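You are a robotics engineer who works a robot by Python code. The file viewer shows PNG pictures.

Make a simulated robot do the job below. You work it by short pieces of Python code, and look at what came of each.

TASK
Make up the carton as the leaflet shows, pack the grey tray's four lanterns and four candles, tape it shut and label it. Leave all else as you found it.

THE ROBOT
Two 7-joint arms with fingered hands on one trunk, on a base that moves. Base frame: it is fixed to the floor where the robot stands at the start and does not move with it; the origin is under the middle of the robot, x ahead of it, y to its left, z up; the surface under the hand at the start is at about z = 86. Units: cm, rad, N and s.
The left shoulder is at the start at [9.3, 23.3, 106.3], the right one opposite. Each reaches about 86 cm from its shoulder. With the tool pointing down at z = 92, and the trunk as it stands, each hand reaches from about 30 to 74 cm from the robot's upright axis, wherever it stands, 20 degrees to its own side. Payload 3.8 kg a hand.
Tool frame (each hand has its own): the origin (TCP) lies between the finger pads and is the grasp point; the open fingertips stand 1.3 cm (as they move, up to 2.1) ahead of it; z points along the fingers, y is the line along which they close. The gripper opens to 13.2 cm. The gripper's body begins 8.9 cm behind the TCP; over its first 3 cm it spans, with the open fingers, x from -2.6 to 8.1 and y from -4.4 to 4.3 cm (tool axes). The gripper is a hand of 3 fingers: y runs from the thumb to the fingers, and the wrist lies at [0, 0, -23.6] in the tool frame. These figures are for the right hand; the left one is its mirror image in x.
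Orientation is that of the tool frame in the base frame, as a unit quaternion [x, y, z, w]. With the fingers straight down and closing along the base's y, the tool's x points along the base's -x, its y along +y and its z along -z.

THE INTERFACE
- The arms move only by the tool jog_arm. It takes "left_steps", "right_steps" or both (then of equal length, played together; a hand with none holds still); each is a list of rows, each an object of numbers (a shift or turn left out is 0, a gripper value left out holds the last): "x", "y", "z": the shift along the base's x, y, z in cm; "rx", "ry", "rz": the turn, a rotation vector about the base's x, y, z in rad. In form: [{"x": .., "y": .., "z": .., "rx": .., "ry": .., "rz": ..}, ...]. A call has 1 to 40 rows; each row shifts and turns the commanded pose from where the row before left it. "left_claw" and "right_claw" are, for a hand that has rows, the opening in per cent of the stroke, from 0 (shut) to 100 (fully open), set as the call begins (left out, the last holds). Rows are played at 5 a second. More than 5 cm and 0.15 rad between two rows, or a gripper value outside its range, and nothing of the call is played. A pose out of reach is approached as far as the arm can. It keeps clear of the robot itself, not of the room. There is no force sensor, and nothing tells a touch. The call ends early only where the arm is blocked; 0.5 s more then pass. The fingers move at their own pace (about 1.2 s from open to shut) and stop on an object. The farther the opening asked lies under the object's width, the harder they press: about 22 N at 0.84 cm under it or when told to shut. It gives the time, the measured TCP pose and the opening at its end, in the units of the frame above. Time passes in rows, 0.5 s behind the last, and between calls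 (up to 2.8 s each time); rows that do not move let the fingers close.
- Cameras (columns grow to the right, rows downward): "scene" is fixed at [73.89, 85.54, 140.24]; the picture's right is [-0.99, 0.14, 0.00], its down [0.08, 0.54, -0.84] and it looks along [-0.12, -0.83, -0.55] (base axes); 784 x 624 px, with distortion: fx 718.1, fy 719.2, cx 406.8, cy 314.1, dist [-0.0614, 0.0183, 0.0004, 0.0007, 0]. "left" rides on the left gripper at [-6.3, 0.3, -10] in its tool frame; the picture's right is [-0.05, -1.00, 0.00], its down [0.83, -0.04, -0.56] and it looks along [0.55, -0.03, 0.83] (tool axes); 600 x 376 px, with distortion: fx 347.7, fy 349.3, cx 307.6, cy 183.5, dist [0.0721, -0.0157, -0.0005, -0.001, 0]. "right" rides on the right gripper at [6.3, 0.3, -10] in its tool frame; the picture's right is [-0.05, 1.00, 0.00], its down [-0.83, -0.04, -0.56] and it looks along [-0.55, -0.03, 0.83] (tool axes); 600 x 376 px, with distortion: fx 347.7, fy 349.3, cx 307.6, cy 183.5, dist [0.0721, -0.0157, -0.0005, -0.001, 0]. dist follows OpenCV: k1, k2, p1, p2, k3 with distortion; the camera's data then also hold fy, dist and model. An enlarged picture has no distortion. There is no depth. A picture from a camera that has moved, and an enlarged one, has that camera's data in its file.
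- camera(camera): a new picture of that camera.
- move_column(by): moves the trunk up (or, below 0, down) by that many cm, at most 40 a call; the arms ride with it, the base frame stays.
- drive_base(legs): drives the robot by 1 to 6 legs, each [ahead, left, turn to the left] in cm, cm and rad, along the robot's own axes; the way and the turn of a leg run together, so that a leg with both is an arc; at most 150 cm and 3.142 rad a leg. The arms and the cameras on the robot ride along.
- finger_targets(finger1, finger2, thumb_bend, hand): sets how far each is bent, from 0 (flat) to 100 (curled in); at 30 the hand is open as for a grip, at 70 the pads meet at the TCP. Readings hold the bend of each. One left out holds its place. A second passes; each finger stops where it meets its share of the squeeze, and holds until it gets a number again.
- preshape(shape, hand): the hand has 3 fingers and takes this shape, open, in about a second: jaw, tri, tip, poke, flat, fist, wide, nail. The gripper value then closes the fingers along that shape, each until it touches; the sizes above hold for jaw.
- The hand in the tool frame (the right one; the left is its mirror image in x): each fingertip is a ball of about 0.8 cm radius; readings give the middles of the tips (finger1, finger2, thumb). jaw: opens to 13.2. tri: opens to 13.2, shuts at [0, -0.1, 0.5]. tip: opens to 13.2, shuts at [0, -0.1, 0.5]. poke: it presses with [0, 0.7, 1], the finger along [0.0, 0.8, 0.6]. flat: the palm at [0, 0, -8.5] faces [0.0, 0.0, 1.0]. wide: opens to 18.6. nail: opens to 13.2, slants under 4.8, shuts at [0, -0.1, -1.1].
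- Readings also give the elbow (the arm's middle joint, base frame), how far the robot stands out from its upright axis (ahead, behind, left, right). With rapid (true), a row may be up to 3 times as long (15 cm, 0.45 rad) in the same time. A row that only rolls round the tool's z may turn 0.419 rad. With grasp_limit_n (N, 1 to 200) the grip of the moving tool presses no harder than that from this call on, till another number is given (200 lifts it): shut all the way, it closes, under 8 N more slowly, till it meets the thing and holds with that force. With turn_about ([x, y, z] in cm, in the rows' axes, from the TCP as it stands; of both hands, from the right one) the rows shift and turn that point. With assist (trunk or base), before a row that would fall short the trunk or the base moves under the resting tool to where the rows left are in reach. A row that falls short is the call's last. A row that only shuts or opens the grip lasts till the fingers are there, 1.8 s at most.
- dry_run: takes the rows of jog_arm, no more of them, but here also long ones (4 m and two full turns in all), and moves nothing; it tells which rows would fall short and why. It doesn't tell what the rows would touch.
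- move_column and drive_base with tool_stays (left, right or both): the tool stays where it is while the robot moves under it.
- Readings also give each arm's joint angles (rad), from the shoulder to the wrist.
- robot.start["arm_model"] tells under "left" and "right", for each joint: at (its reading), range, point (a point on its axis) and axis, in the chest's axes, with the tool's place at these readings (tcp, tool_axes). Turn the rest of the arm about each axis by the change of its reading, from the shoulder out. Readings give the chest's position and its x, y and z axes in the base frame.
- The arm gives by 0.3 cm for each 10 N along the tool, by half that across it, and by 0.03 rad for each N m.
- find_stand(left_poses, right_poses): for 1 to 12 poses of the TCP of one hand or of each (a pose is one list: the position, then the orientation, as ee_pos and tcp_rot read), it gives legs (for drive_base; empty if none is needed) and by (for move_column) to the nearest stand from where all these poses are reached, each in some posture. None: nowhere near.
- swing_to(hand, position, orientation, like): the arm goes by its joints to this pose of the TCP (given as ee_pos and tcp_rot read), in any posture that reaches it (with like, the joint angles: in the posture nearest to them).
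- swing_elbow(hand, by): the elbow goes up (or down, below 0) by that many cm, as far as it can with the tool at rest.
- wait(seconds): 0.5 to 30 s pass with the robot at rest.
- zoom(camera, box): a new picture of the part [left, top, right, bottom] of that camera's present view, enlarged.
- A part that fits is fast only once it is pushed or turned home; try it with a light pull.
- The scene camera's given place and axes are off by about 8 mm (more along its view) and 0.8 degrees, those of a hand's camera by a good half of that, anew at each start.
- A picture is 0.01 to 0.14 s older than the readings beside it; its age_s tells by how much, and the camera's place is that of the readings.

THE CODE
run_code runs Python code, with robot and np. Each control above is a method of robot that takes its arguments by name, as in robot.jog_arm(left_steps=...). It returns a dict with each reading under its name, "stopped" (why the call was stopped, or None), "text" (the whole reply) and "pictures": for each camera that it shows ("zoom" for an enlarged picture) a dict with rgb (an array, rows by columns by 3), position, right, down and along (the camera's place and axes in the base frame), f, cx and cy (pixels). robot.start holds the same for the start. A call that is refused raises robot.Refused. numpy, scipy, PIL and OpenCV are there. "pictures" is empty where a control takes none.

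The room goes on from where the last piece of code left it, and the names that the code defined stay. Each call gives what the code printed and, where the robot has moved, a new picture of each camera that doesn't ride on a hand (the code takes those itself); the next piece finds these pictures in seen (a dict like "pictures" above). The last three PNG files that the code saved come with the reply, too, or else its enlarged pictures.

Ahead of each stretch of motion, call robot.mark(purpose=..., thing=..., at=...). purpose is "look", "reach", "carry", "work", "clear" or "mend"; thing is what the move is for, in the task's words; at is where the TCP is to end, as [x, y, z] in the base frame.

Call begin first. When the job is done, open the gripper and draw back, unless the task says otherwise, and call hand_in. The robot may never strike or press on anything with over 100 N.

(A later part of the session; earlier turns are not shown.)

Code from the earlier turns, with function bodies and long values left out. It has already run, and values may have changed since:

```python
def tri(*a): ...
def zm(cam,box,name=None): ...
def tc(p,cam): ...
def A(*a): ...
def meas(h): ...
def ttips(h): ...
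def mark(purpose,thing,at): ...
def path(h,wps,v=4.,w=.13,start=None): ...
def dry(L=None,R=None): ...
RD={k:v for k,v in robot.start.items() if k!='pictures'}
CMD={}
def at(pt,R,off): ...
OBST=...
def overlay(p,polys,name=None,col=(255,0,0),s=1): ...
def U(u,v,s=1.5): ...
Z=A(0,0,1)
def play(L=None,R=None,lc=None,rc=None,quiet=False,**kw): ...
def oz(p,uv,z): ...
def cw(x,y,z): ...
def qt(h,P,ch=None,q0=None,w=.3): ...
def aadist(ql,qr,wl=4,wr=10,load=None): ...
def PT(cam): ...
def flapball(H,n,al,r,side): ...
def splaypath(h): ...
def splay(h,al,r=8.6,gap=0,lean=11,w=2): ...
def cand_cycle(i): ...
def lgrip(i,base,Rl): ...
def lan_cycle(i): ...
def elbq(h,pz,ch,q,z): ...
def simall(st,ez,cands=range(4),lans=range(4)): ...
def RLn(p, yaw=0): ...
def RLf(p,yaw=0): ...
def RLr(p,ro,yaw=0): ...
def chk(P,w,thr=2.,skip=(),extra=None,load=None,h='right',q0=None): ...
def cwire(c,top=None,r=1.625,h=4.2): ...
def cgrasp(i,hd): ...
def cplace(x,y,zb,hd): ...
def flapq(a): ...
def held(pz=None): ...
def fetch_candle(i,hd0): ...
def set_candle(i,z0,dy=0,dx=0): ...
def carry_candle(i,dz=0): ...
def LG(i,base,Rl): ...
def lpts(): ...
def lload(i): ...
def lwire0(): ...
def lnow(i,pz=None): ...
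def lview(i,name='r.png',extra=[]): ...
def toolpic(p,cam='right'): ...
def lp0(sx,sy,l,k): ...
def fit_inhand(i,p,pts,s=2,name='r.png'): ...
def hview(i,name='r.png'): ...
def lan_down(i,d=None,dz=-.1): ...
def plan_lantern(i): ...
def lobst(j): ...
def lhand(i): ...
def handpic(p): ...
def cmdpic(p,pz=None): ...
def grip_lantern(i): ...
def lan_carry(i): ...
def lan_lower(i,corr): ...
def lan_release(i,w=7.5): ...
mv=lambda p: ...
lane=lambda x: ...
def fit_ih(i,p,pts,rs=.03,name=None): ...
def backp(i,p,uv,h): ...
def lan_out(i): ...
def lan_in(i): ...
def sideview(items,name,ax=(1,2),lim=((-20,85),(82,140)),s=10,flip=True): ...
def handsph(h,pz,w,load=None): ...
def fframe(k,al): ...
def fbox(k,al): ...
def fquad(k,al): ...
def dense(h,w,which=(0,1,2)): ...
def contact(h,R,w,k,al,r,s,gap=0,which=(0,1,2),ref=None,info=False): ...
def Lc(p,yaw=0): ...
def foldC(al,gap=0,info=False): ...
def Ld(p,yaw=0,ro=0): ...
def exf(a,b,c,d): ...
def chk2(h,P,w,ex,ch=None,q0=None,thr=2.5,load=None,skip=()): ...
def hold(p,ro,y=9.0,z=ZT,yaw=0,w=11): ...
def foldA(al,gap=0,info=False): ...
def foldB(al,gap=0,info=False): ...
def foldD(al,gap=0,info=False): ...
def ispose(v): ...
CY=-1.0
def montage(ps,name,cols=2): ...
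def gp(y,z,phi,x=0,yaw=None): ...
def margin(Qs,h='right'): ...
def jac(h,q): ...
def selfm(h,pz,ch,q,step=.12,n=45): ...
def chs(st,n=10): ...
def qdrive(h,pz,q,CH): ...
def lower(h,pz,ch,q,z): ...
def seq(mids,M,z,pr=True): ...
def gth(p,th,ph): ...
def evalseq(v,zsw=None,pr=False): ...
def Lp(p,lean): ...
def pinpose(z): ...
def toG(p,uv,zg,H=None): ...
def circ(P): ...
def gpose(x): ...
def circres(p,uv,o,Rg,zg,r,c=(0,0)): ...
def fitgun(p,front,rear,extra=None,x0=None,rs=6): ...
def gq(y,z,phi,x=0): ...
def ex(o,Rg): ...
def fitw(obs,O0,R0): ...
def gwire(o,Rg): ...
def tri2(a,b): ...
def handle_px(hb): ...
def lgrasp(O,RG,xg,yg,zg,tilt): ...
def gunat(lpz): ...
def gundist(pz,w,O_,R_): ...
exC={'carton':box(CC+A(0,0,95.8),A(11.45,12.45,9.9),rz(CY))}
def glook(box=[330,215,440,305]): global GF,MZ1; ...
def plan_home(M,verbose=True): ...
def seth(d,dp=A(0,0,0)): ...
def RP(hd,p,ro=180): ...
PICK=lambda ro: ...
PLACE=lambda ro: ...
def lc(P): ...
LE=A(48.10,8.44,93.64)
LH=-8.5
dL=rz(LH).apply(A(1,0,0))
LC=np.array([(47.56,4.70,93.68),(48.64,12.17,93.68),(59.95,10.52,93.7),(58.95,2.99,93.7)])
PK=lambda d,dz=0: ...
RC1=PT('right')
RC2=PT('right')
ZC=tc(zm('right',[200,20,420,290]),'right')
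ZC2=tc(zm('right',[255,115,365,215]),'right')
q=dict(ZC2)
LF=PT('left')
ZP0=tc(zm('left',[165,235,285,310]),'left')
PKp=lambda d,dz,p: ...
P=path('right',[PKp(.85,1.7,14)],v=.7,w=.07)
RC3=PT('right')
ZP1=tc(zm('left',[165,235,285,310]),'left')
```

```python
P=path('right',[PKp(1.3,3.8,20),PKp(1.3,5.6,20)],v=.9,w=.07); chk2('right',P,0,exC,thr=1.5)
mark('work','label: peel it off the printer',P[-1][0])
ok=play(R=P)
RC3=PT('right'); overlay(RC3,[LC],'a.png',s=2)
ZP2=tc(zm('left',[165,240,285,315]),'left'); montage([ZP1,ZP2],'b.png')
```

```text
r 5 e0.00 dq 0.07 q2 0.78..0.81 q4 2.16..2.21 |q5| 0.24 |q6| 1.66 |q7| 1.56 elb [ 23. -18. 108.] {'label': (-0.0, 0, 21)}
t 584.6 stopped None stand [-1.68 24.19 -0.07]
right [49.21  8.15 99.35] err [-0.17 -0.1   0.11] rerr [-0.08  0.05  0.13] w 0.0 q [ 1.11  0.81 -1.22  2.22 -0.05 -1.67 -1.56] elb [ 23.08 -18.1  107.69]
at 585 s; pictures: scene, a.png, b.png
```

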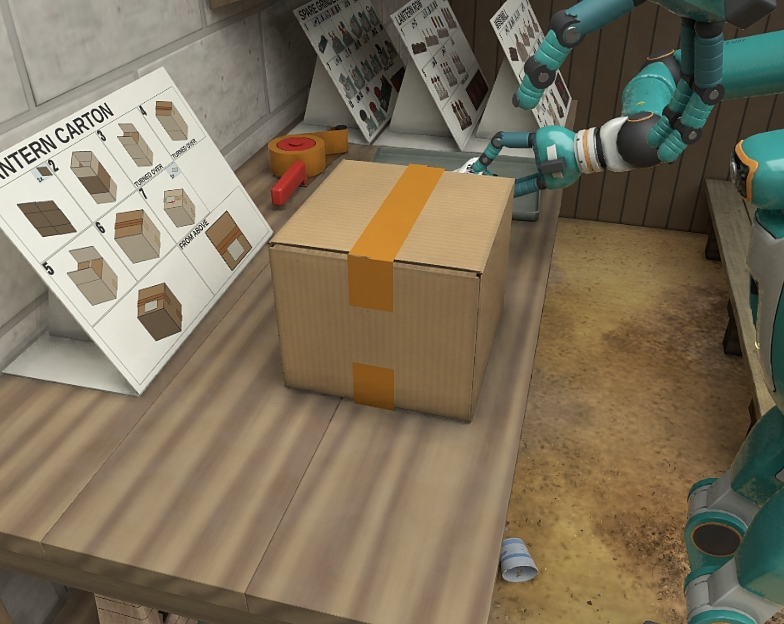

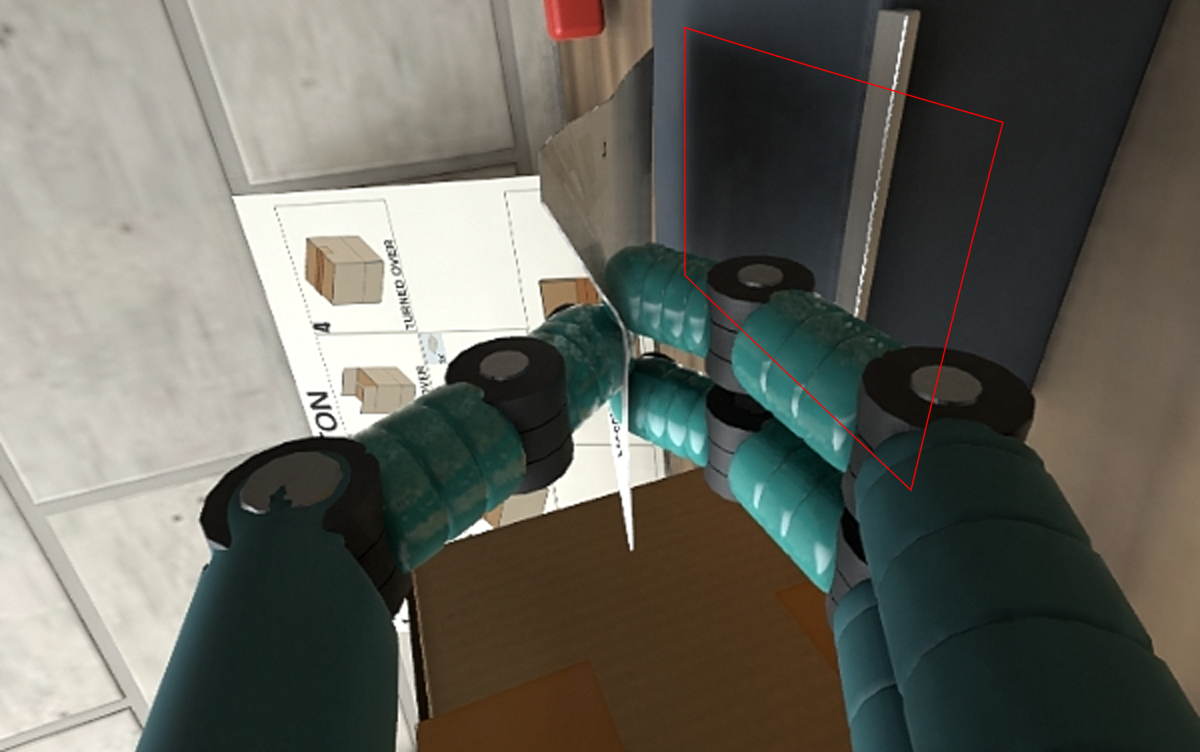

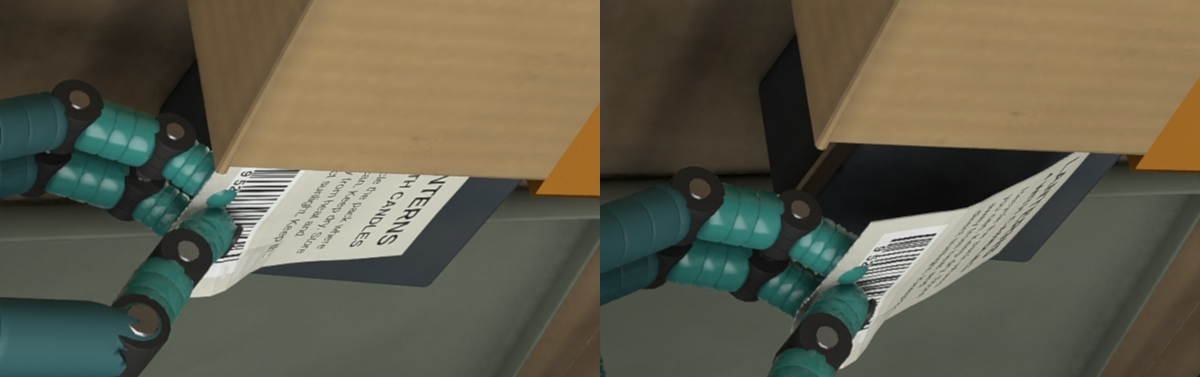

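```python
XL=-6.75
RQ=lambda p,yaw=0,ro=0:RP(90+CY+yaw,p,180+ro)
HOV=(cw(XL,-4.9,113.5),RQ(22))
PR=path('right',[(A(49,8.5,107),RP(2,14,180)),(A(48.5,13.5,114),RP(40,12,180)),(A(47.7,24,115),RP(76,18,180)),HOV],v=3.5,w=.13)
LS=np.array([(x,y,z) for x in(-3.8,0,3.8) for y,z in((0,0),(.5,5),(1.5,10.5))]); lload=(LS,np.full(9,.3))
OBST.pop('label',None)
QR=chk2('right',PR,0,exC,thr=4,load=lload); print(margin(QR).round(2))
RLp=lambda p,yaw=0:RLr(p,90,CY+yaw)
print(RLp(72).as_matrix().round(2))
LHOV=(cw(XL,10,116),RLp(72))
PL=path('left',[LHOV],v=3,w=.13); QL=chk2('left',PL,6,exC,thr=4); print(margin(QL,'left').round(2))
n=max(len(QL),len(QR)); print(min(aadist(QL[min(i,len(QL)-1)],QR[min(i,len(QR)-1)],3,0,lload) for i in range(n)))
for p in (72,90):
    pz=(cw(XL,4.6,107),RLp(p)); Q,e=qt('left',[pz],q0=QL[-1]); Q2,e2=qt('right',[(cw(XL,-4.4,109.5),RQ(25))],q0=QR[-1]); print(p,e,margin(Q,'left').round(2),aadist(Q[0],Q2[0],0,0))
    Q,e=qt('left',path('left',[(cw(XL,-5,107),RLp(p))],start=pz),q0=Q[0]); print(e,margin(Q,'left').round(2))
```

```text
r 17 e0.01 dq 0.19 q2 0.81..1.33 q4 1.52..2.38 |q5| 0.49 |q6| 1.61 |q7| 1.93 elb [ 27. -11. 132.] {'printer': (3.1, 0, 67), 'carton': (2.2, 16, 61)}
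[0.96 1.21 0.68 0.13 2.37 0.39 1.07]
[[-1.    0.02 -0.01]
 [ 0.02  0.95 -0.31]
 [-0.   -0.31 -0.95]]
l 16 e0.00 dq 0.15 q2 1.33..1.76 q4 1.50..2.17 |q5| 1.18 |q6| 1.64 |q7| 1.29 elb [ 24.  69. 132.] {}
[0.74 0.8  1.15 0.34 1.68 0.37 1.71]
7.7
72 0.002608431694136232 [1.2  1.32 1.13 0.86 1.79 0.68 2.22] 3.9
0.0005626305396344514 [1.14 1.38 1.12 0.87 1.76 0.7  2.29]
90 0.0029168001425620635 [1.08 1.47 1.04 0.89 1.63 0.49 2.38] 1.9
0.000653084941016083 [1.03 1.26 1.04 0.92 1.64 0.49 2.43]
at 585 s; pictures: none, as the robot has not moved
```

```python
dry(L=PL,R=PR)
mark('carry','label onto the carton',cw(XL,-4.5,109.5))
ok=play(L=PL,R=PR,lc=0)
tgt=np.array([cw(XL+x,y,105.65) for x,y in((-3.78,-5.75),(3.78,-5.75),(3.78,5.75),(-3.78,5.75))])
LA=PT('left'); overlay(LA,[tgt],'a.png',s=2)
ZS=tc(zm('scene',[390,100,560,290]),'scene'); overlay(ZS,[tgt],'b.png',s=1.4)
RA2=PT('right'); overlay(RA2,[tgt],'c.png',s=1.5)
```

```text
every row is in reach
left fingertips at the last pose, as now bent (base frame): [[65.2, 29.5, 113.5], [63.0, 30.4, 113.5], [59.3, 18.9, 117.5]]
right fingertips at the last pose, as now bent (base frame): [[56.8, 10.4, 113.1], [54.6, 11.4, 113.1], [55.8, 11.1, 114.2]]
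t 589.1 stopped None stand [-1.68 24.19 -0.07]
left [ 48.05  45.9  115.78] err [ 0.19  0.06 -0.22] rerr [-0.18 -0.19  0.  ] w 0.0 q [ 1.9   1.34 -1.41  1.5  -0.98  1.56 -0.9 ] elb [ 23.42  69.17 131.85]
right [ 47.4   30.89 113.55] err [-0.2  -0.05  0.05] rerr [-0.14  0.04 -0.08] w 0.0 q [ 2.09  0.79 -2.    1.53  0.48  0.66 -1.8 ] elb [ 26.6   -9.09 134.19]
at 589 s; pictures: scene, a.png, b.png, c.png
```

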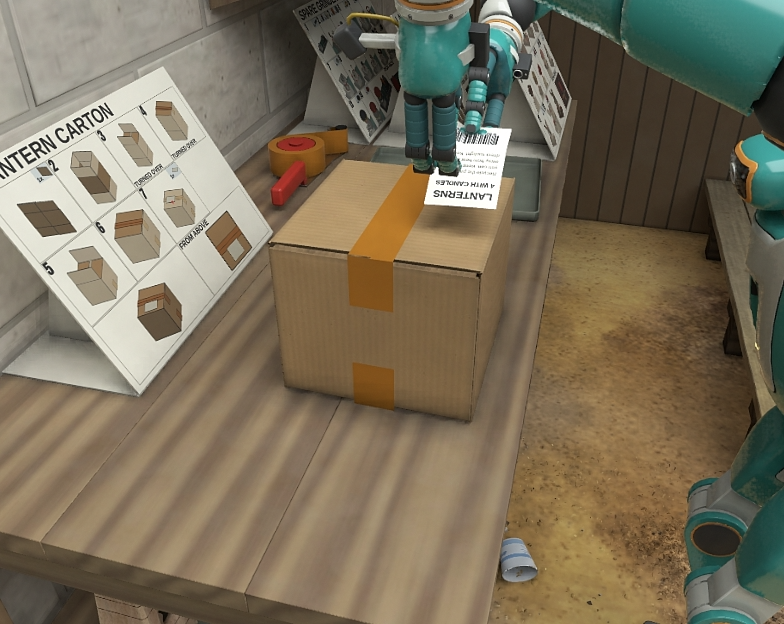

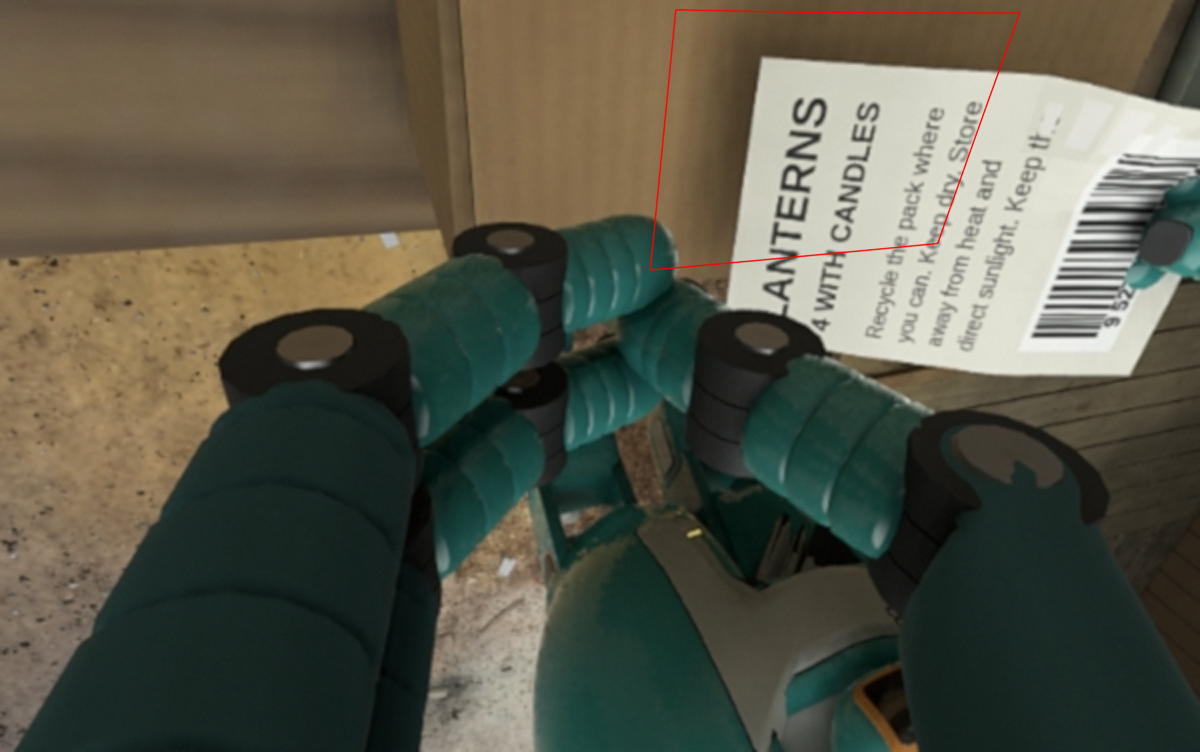

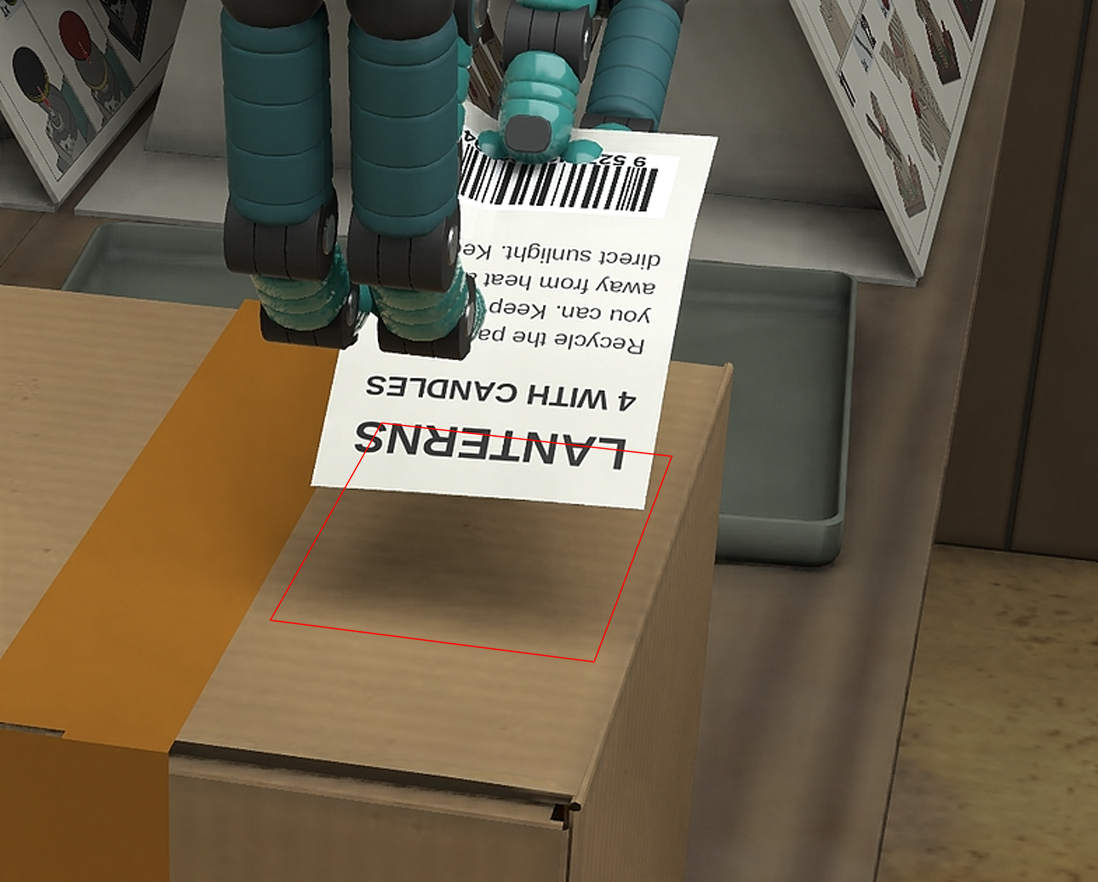

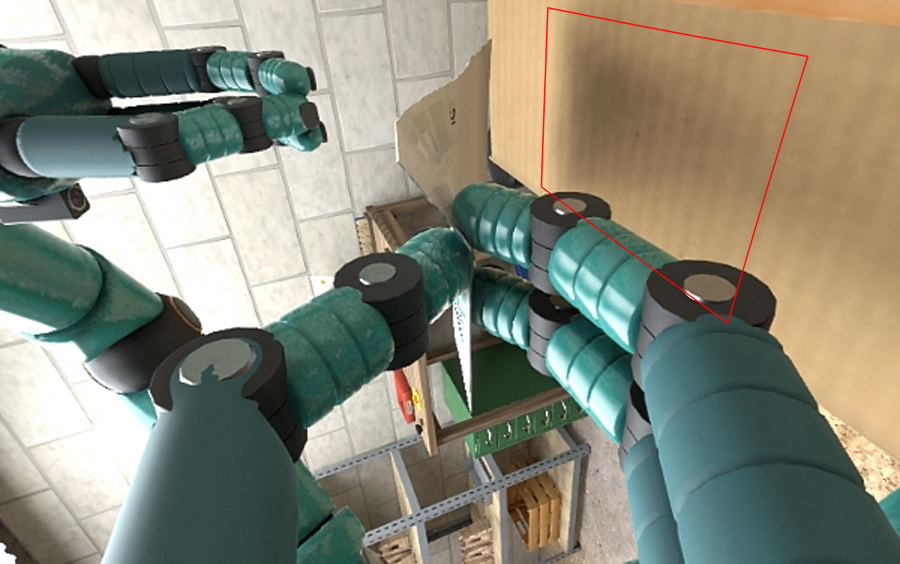

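```python
def t3(*a):
    r=tri(*a); return lc(r[0]).round(2),r[1]
print('C1',t3((LA,U(762,57,2)),(ZS,U(311,486,1.4)),(RA2,U(491,39,1.5))),t3((LA,U(762,57,2)),(ZS,U(311,486,1.4))))
print('C2',t3((LA,U(722,340,2)),(ZS,U(644,509,1.4))))
print('C3',t3((LA,U(1131,374,2)),(ZS,U(718,137,1.4)),(RA2,U(473,411,1.5))),t3((LA,U(1131,374,2)),(ZS,U(718,137,1.4))))
print('flap corner L-near',t3((LA,U(475,225,2)),(ZS,U(572,797,1.4))))
print('edges LA',[lc(oz(LA,U(*uv,2),105.65)).round(2).tolist()[:2] for uv in [(460,5),(474,220),(690,283),(725,280),(1140,85),(1195,5)]])
print('edges RA2',[lc(oz(RA2,U(*uv,1.5),105.65)).round(2).tolist()[:2] for uv in [(700,8),(895,25),(491,158),(530,184),(830,412),(895,455)]])
print(lc(meas('right')[0]),lc(ttips('left')).round(2))
```

```text
C1 (array([ -3.59,   4.61, 108.62]), [0.02, 0.03, 0.02]) (array([ -3.59,   4.56, 108.57]), [0.0, 0.0])
C2 (array([-11.29,   4.65, 109.07]), [0.07, 0.07])
C3 (array([-10.92,  -5.51, 114.02]), [0.05, 0.1, 0.07]) (array([-10.97,  -5.69, 113.96]), [0.05, 0.05])
flap corner L-near (array([-10.1 ,  10.83, 104.45]), [0.98, 0.98])
edges LA [[-3.03, 11.42], [-8.47, 11.41], [-11.17, 4.22], [-11.18, 2.89], [-5.2, -12.1], [-2.77, -12.84]]
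edges RA2 [[-2.31, -2.31], [-2.2, -7.3], [-11.06, 11.55], [-10.83, 6.85], [-10.95, -9.16], [-10.82, -10.66]]
[ -6.95  -4.96 113.55] [[ -5.44  10.19 115.29]
 [ -7.78  10.13 115.29]
 [ -6.49   9.69 115.61]]
at 589 s; pictures: none, as the robot has not moved
```

```python
R2=RQ(25,-1.6,0); sg=1
for sg in (1,-1):
    Rt=RQ(25,-1.6,3*sg); print(sg,(Rt*R2.inv()).apply(A(-3.8,0,0)).round(2))
sg=[s for s in(1,-1) if (RQ(25,-1.6,3*s)*R2.inv()).apply(A(-3.8,0,0))[2]<0][0]
RPL=RQ(25,-1.6,3*sg)
P=path('right',[(cw(-6.33,-3.55,111.25),RPL)],v=1.2); chk2('right',P,0,exC,thr=4)
mark('carry','label onto the carton',cw(-6.33,-3.55,109.7))
ok=play(R=P)
LA=PT('left'); overlay(LA,[tgt],'a.png',s=2)
ZS=tc(zm('scene',[390,120,560,290]),'scene'); overlay(ZS,[tgt],'b.png',s=1.4)
RA2=PT('right'); overlay(RA2,[tgt],'c.png',s=1.5)
```

```text
1 [-3.79  0.08  0.18]
-1 [-3.79 -0.08 -0.18]
r 3 e0.00 dq 0.02 q2 0.74..0.77 q4 1.52..1.52 |q5| 0.47 |q6| 0.64 |q7| 1.83 elb [ 27.  -8. 133.] {'carton': (2.2, 2, 32)}
t 590.2 stopped None stand [-1.68 24.19 -0.07]
right [ 47.97  32.2  111.22] err [-0.07 -0.08 -0.03] rerr [0.19 0.11 0.03] w 0.0 q [ 2.08  0.74 -2.    1.52  0.45  0.59 -1.83] elb [ 27.24  -8.05 133.26]
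at 591 s; pictures: scene, a.png, b.png, c.png
```

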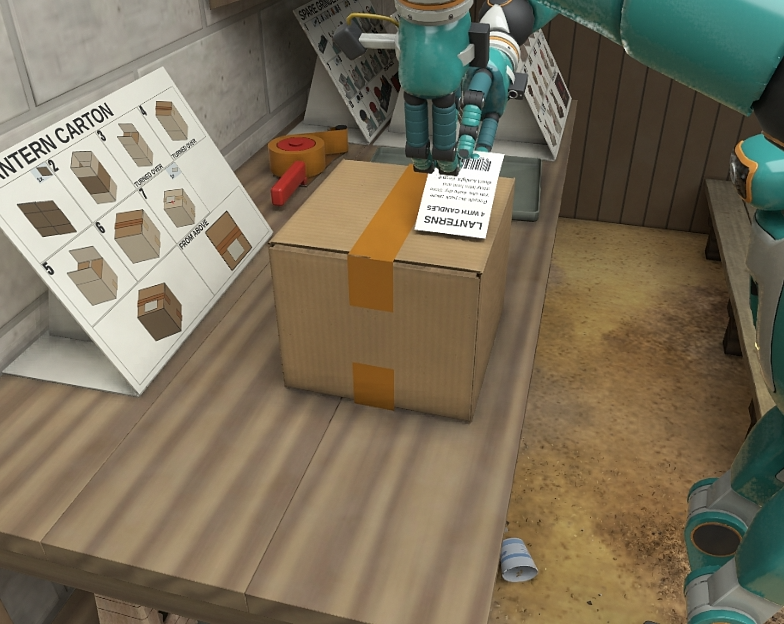

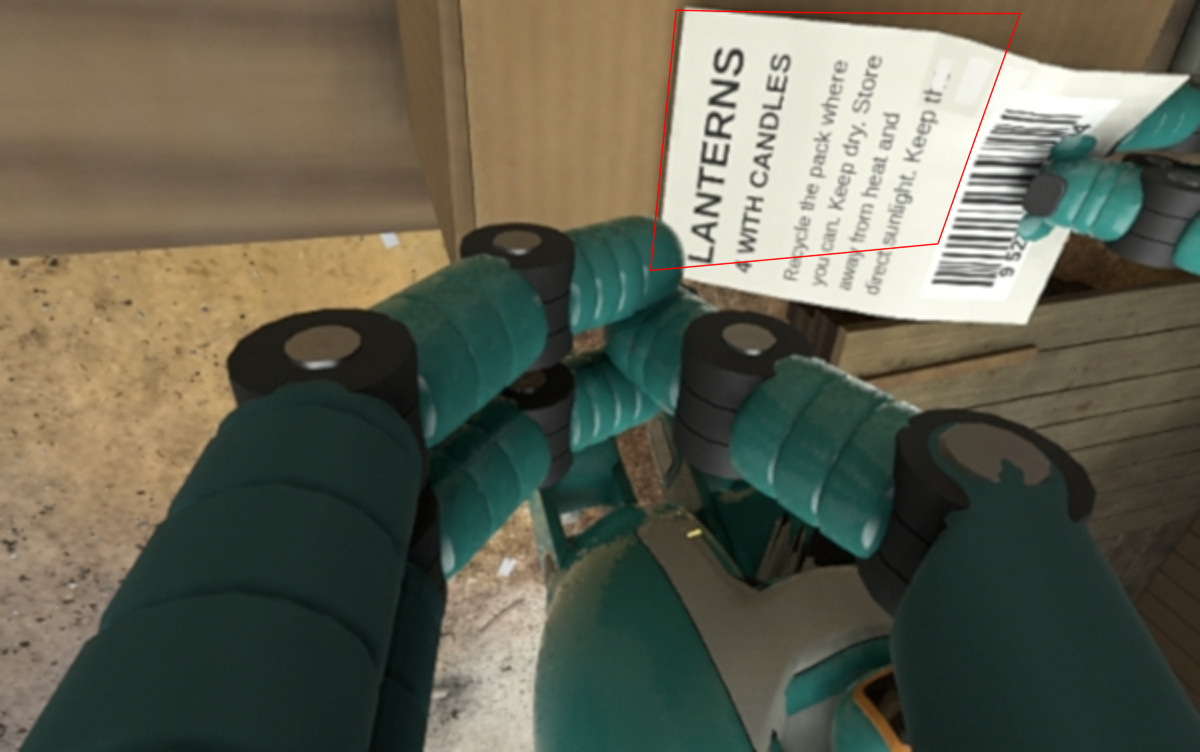

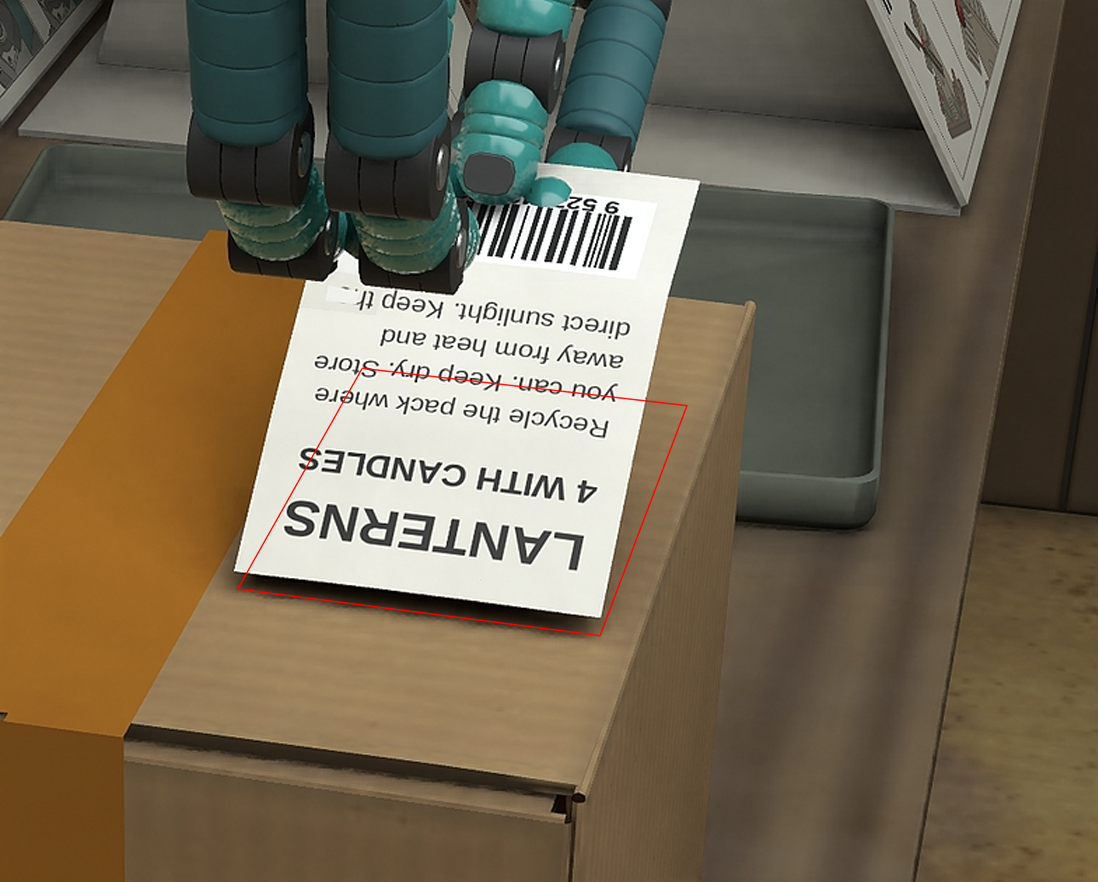

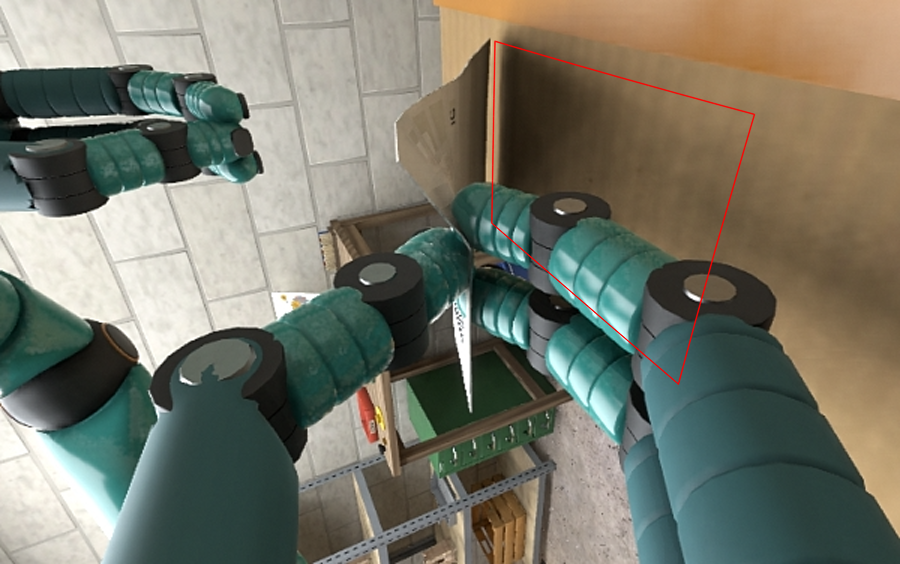

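```python
print('C1',t3((LA,U(684,8,2)),(ZS,U(234,572,1.4)),(RA2,U(490,38,1.5))))
print('C3',t3((LA,U(1027,323,2)),(ZS,U(700,181,1.4)),(RA2,U(471,412,1.5))))
print('C2',lc(oz(ZS,U(601,618,1.4),106.0)).round(2))
P=path('right',[(cw(-6.33,-3.55,109.8),RPL)],v=.5); chk2('right',P,0,exC,thr=4)
ok=play(R=P)
LA=PT('left'); overlay(LA,[tgt],'a.png',s=2)
ZS=tc(zm('scene',[390,120,560,290]),'scene'); overlay(ZS,[tgt],'b.png',s=1.4)
RA2=PT('right'); overlay(RA2,[tgt],'c.png',s=1.5)
```

```text
C1 (array([ -2.86,   5.62, 105.93]), [0.03, 0.02, 0.03])
C3 (array([-10.53,  -4.24, 111.48]), [0.04, 0.07, 0.03])
C2 [-10.52   5.67 106.  ]
r 3 e0.00 dq 0.01 q2 0.74..0.74 q4 1.52..1.52 |q5| 0.45 |q6| 0.59 |q7| 1.85 elb [ 28.  -8. 132.] {'carton': (0.8, 2, 32)}
t 594.2 stopped None stand [-1.68 24.19 -0.07]
right [ 47.89  32.19 110.03] err [-0.14 -0.09  0.23] rerr [0.19 0.11 0.03] w 0.0 q [ 2.04  0.74 -1.99  1.52  0.44  0.58 -1.84] elb [ 27.8   -8.07 132.51]
at 596 s; pictures: scene, a.png, b.png, c.png
```

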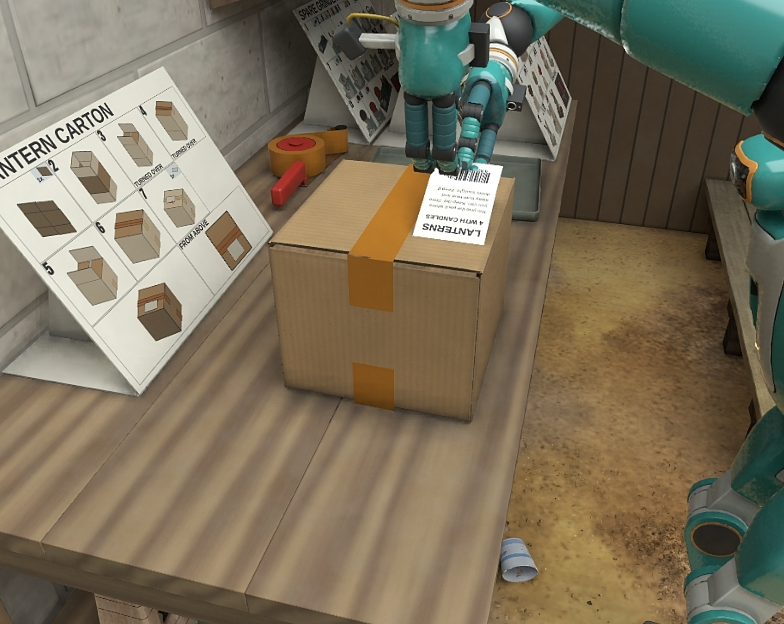

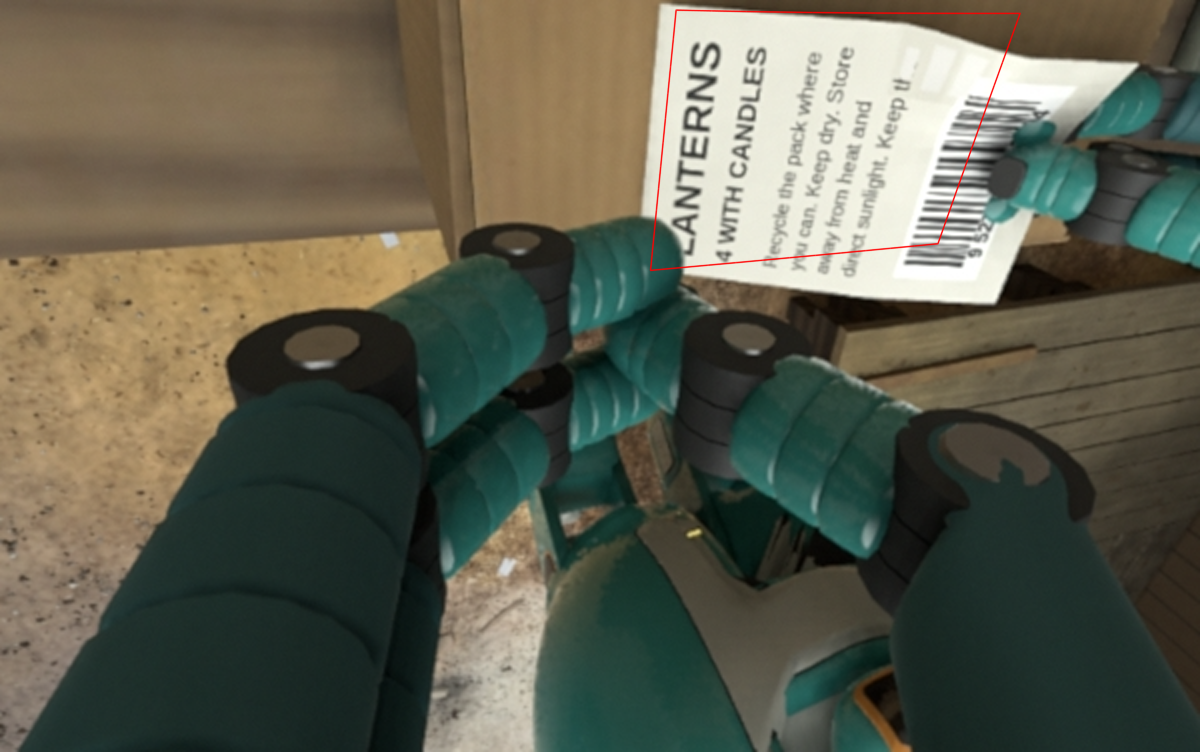

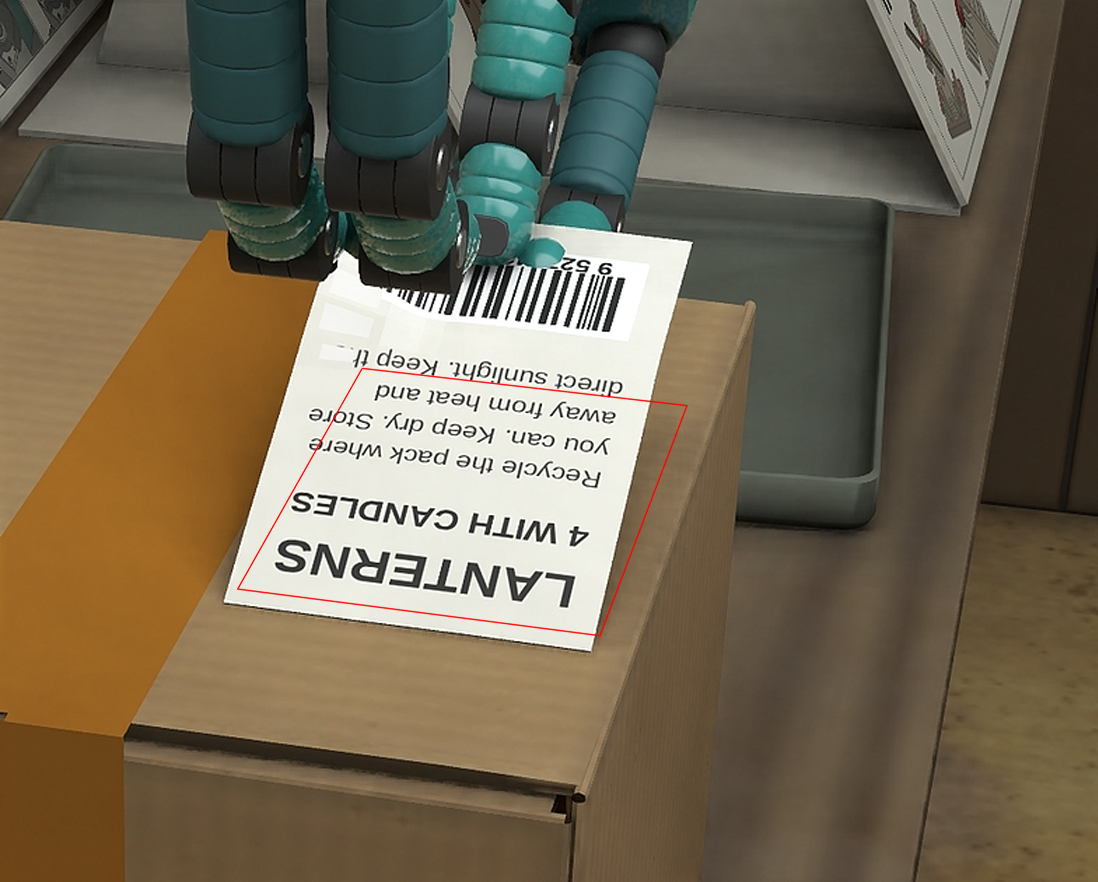

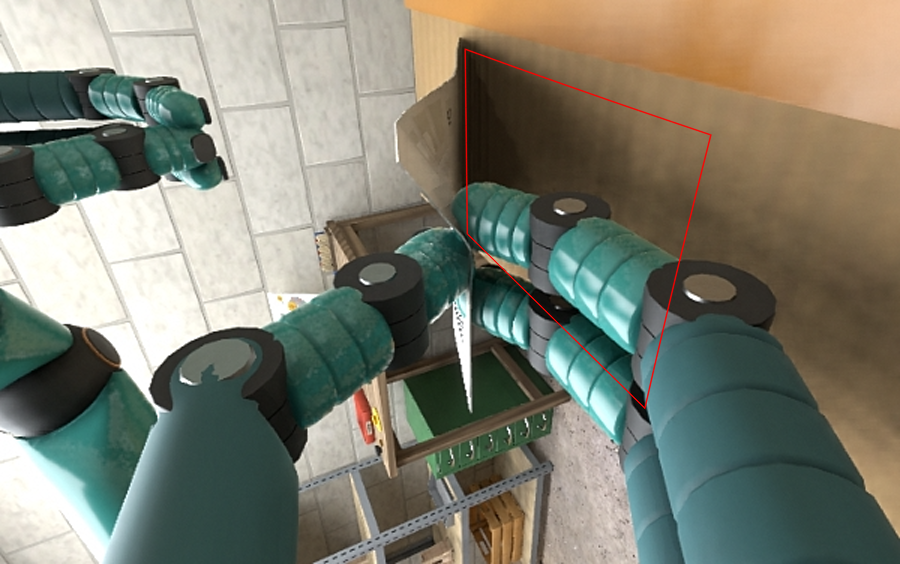

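```python
ZN=tc(zm('right',[80,50,180,140]),'right'); tp=ttips('left')
a=np.linspace(0,2*np.pi,25)[:-1]
circ=[]
for t in tp:
    d=t-ZN['position']; d/=np.linalg.norm(d); e1=np.cross(d,Z); e1/=np.linalg.norm(e1); e2=np.cross(d,e1)
    circ.append(t+.8*(np.outer(np.cos(a),e1)+np.outer(np.sin(a),e2)))
overlay(ZN,circ,'a.png',s=2); print(lc(tp).round(2),lc(ZN['position']).round(1),lc(meas('left')[0]).round(2),RD['left_bend'])
print(meas('left')[1].inv().apply(tp-meas('left')[0]).round(2))
print('far edge',[lc(oz(ZS,U(*uv,1.4),105.7)).round(2).tolist() for uv in[(223,602),(592,651)]],t3((LA,U(659,4,2)),(ZS,U(223,602,1.4))))
```

```text
[[ -5.39  10.07 115.39]
 [ -7.68  10.09 115.38]
 [ -6.59   9.78 115.67]] [  0.4 -13.1 114.4] [ -6.56  10.06 115.77] [73.0, 73.0, 70.0]
[[-1.17  0.13  0.36]
 [ 1.12  0.15  0.36]
 [ 0.03 -0.24  0.18]]
far edge [[-2.86, 6.5, 105.7], [-10.51, 6.55, 105.7]] (array([ -2.82,   6.23, 105.57]), [0.04, 0.04])
at 598 s; pictures: a.png
```

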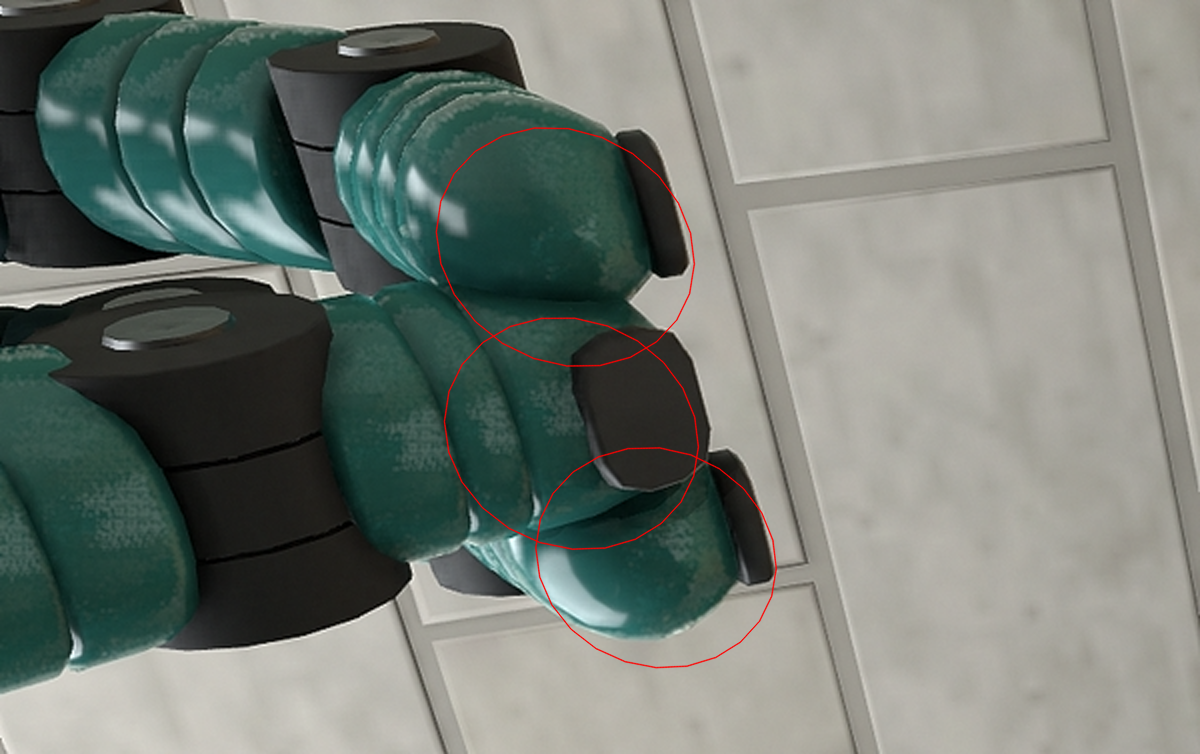

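```python
RLL=RLp(72)
def LP(x,y,z): return at(cw(x,y,z)+A(0,0,.8),RLL,A(0,1.08,.5))   # lowest point of the two left fingertips
P=path('left',[LP(-6.7,5.6,108.2)],v=3.0); P+=path('left',[LP(-6.7,5.0,106.2)],v=1.2,start=P[-1]); P+=path('left',[LP(-6.7,5.0,105.4)],v=.4,start=P[-1])
QL=chk2('left',P,.6,exC,thr=1); print(min(aadist(q,np.array(RD['right_joint angles']),.6,0) for q in QL))
mark('work','label: press its far end on',P[-1][0])
ok=play(L=P,lc=3)
print(lc(ttips('left')).round(2))
LA=PT('left'); overlay(LA,[tgt],'a.png',s=2)
ZS=tc(zm('scene',[390,130,560,300]),'scene'); overlay(ZS,[tgt],'b.png',s=1.4)
RA2=PT('right'); overlay(RA2,[tgt],'c.png',s=1.5)
```

```text
l 7 e0.00 dq 0.06 q2 1.24..1.31 q4 1.55..1.65 |q5| 1.07 |q6| 1.50 |q7| 0.85 elb [ 26.  68. 129.] {'carton': (-0.3, 6, 20)}
2.5
t 599.5 stopped None stand [-1.68 24.2  -0.07]
left [ 47.94  40.27 107.11] err [0.13 0.31 0.1 ] rerr [-0.29 -0.21  0.01] w 0.57 q [ 1.77  1.25 -1.43  1.65 -1.07  1.33 -0.78] elb [ 25.88  67.77 128.88]
[[ -5.41   5.2  106.46]
 [ -7.76   5.2  106.52]
 [ -6.47   3.23 107.18]]
at 599 s; pictures: scene, a.png, b.png, c.png
```

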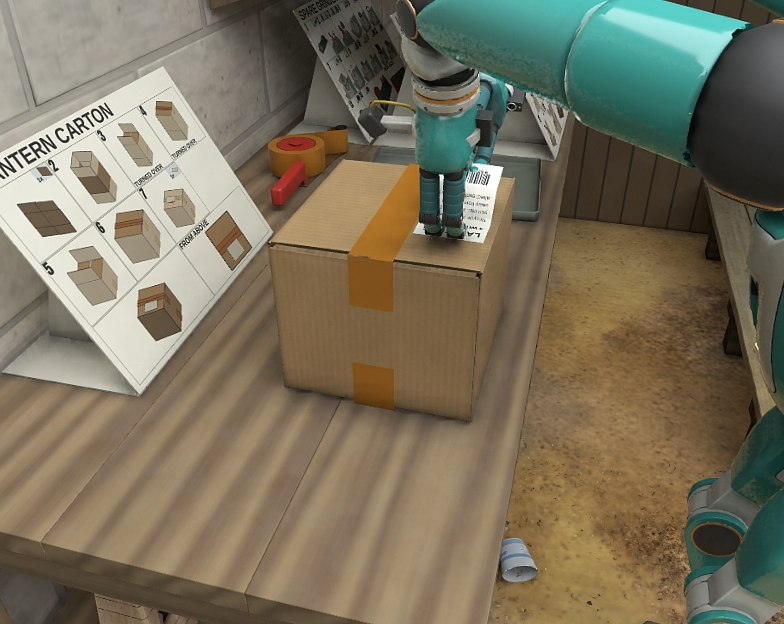

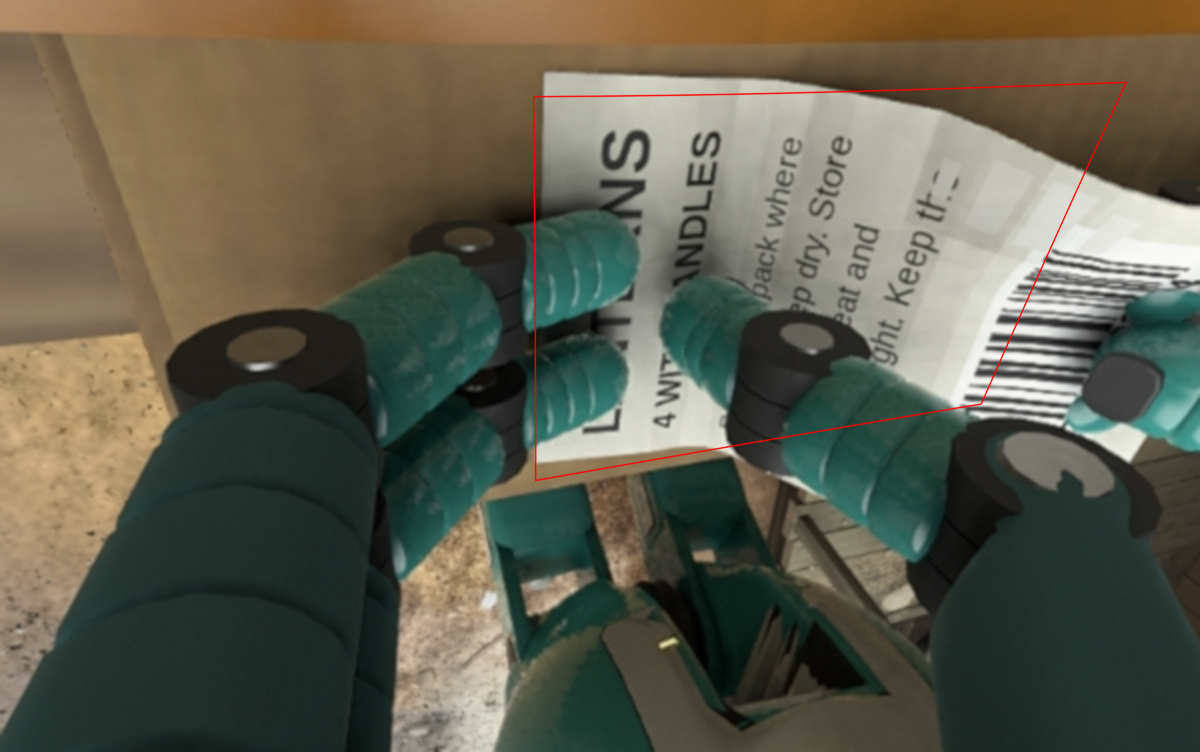

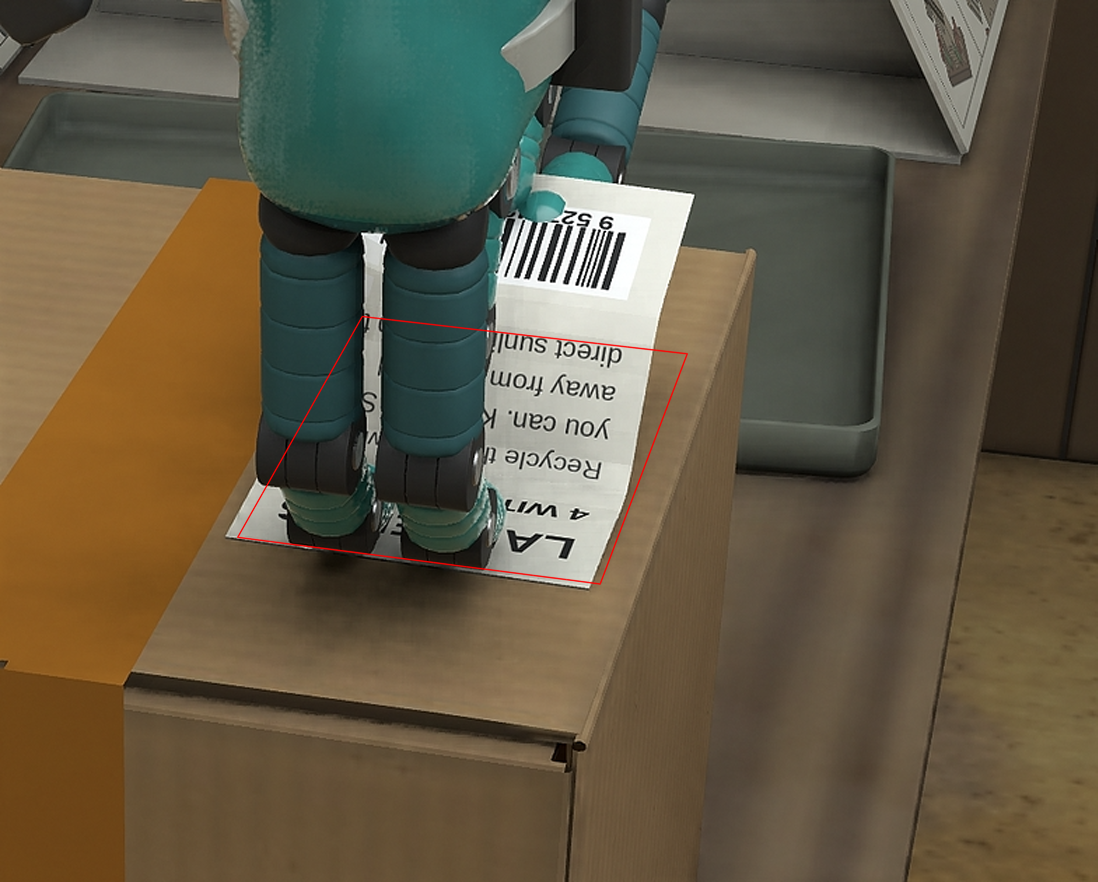

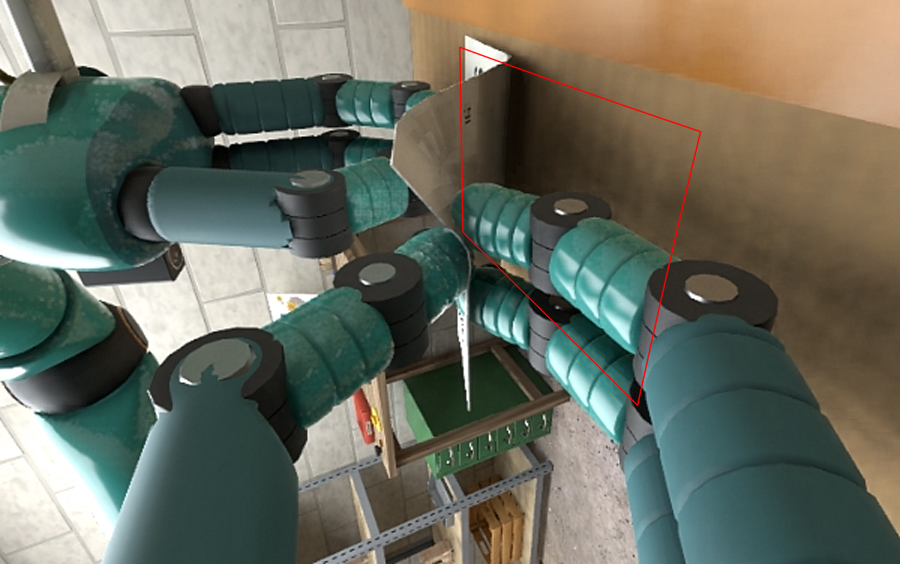

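```python
mark('clear','label',cw(-6.4,-12,113))
ok=play(R=[CMD['right']],rc=13)
RA3=PT('right')
P=path('right',[(cw(-6.33,-6.3,110.3),RPL)],v=1.4); P+=path('right',[(cw(-6.4,-11,112.5),RPL)],v=2.6,start=P[-1]); chk2('right',P,1.7,exC,thr=2)
ok=play(R=P)
LA=PT('left'); overlay(LA,[tgt],'a.png',s=2)
ZS=tc(zm('scene',[390,130,560,300]),'scene'); overlay(ZS,[tgt],'b.png',s=1.4)
RA2=PT('right'); montage([RA3,RA2],'c.png')
```

```text
t 601.0 stopped None stand [-1.68 24.19 -0.07]
right [ 47.98  32.12 109.96] err [-0.06 -0.17  0.16] rerr [ 0.16  0.27 -0.01] w 2.2 q [ 2.04  0.74 -1.99  1.52  0.44  0.58 -1.84] elb [ 27.83  -8.35 132.35]
r 4 e0.00 dq 0.06 q2 0.77..0.91 q4 1.53..1.57 |q5| 0.43 |q6| 0.71 |q7| 1.85 elb [ 25. -13. 134.] {'carton': (0.8, 0, 32)}
t 602.5 stopped None stand [-1.68 24.19 -0.07]
right [ 47.82  24.69 112.52] err [-0.02 -0.14  0.02] rerr [ 0.03  0.14 -0.07] w 1.66 q [ 2.09  0.91 -2.06  1.57  0.4   0.72 -1.83] elb [ 24.86 -13.34 134.18]
at 602 s; pictures: scene, a.png, b.png, c.png
```

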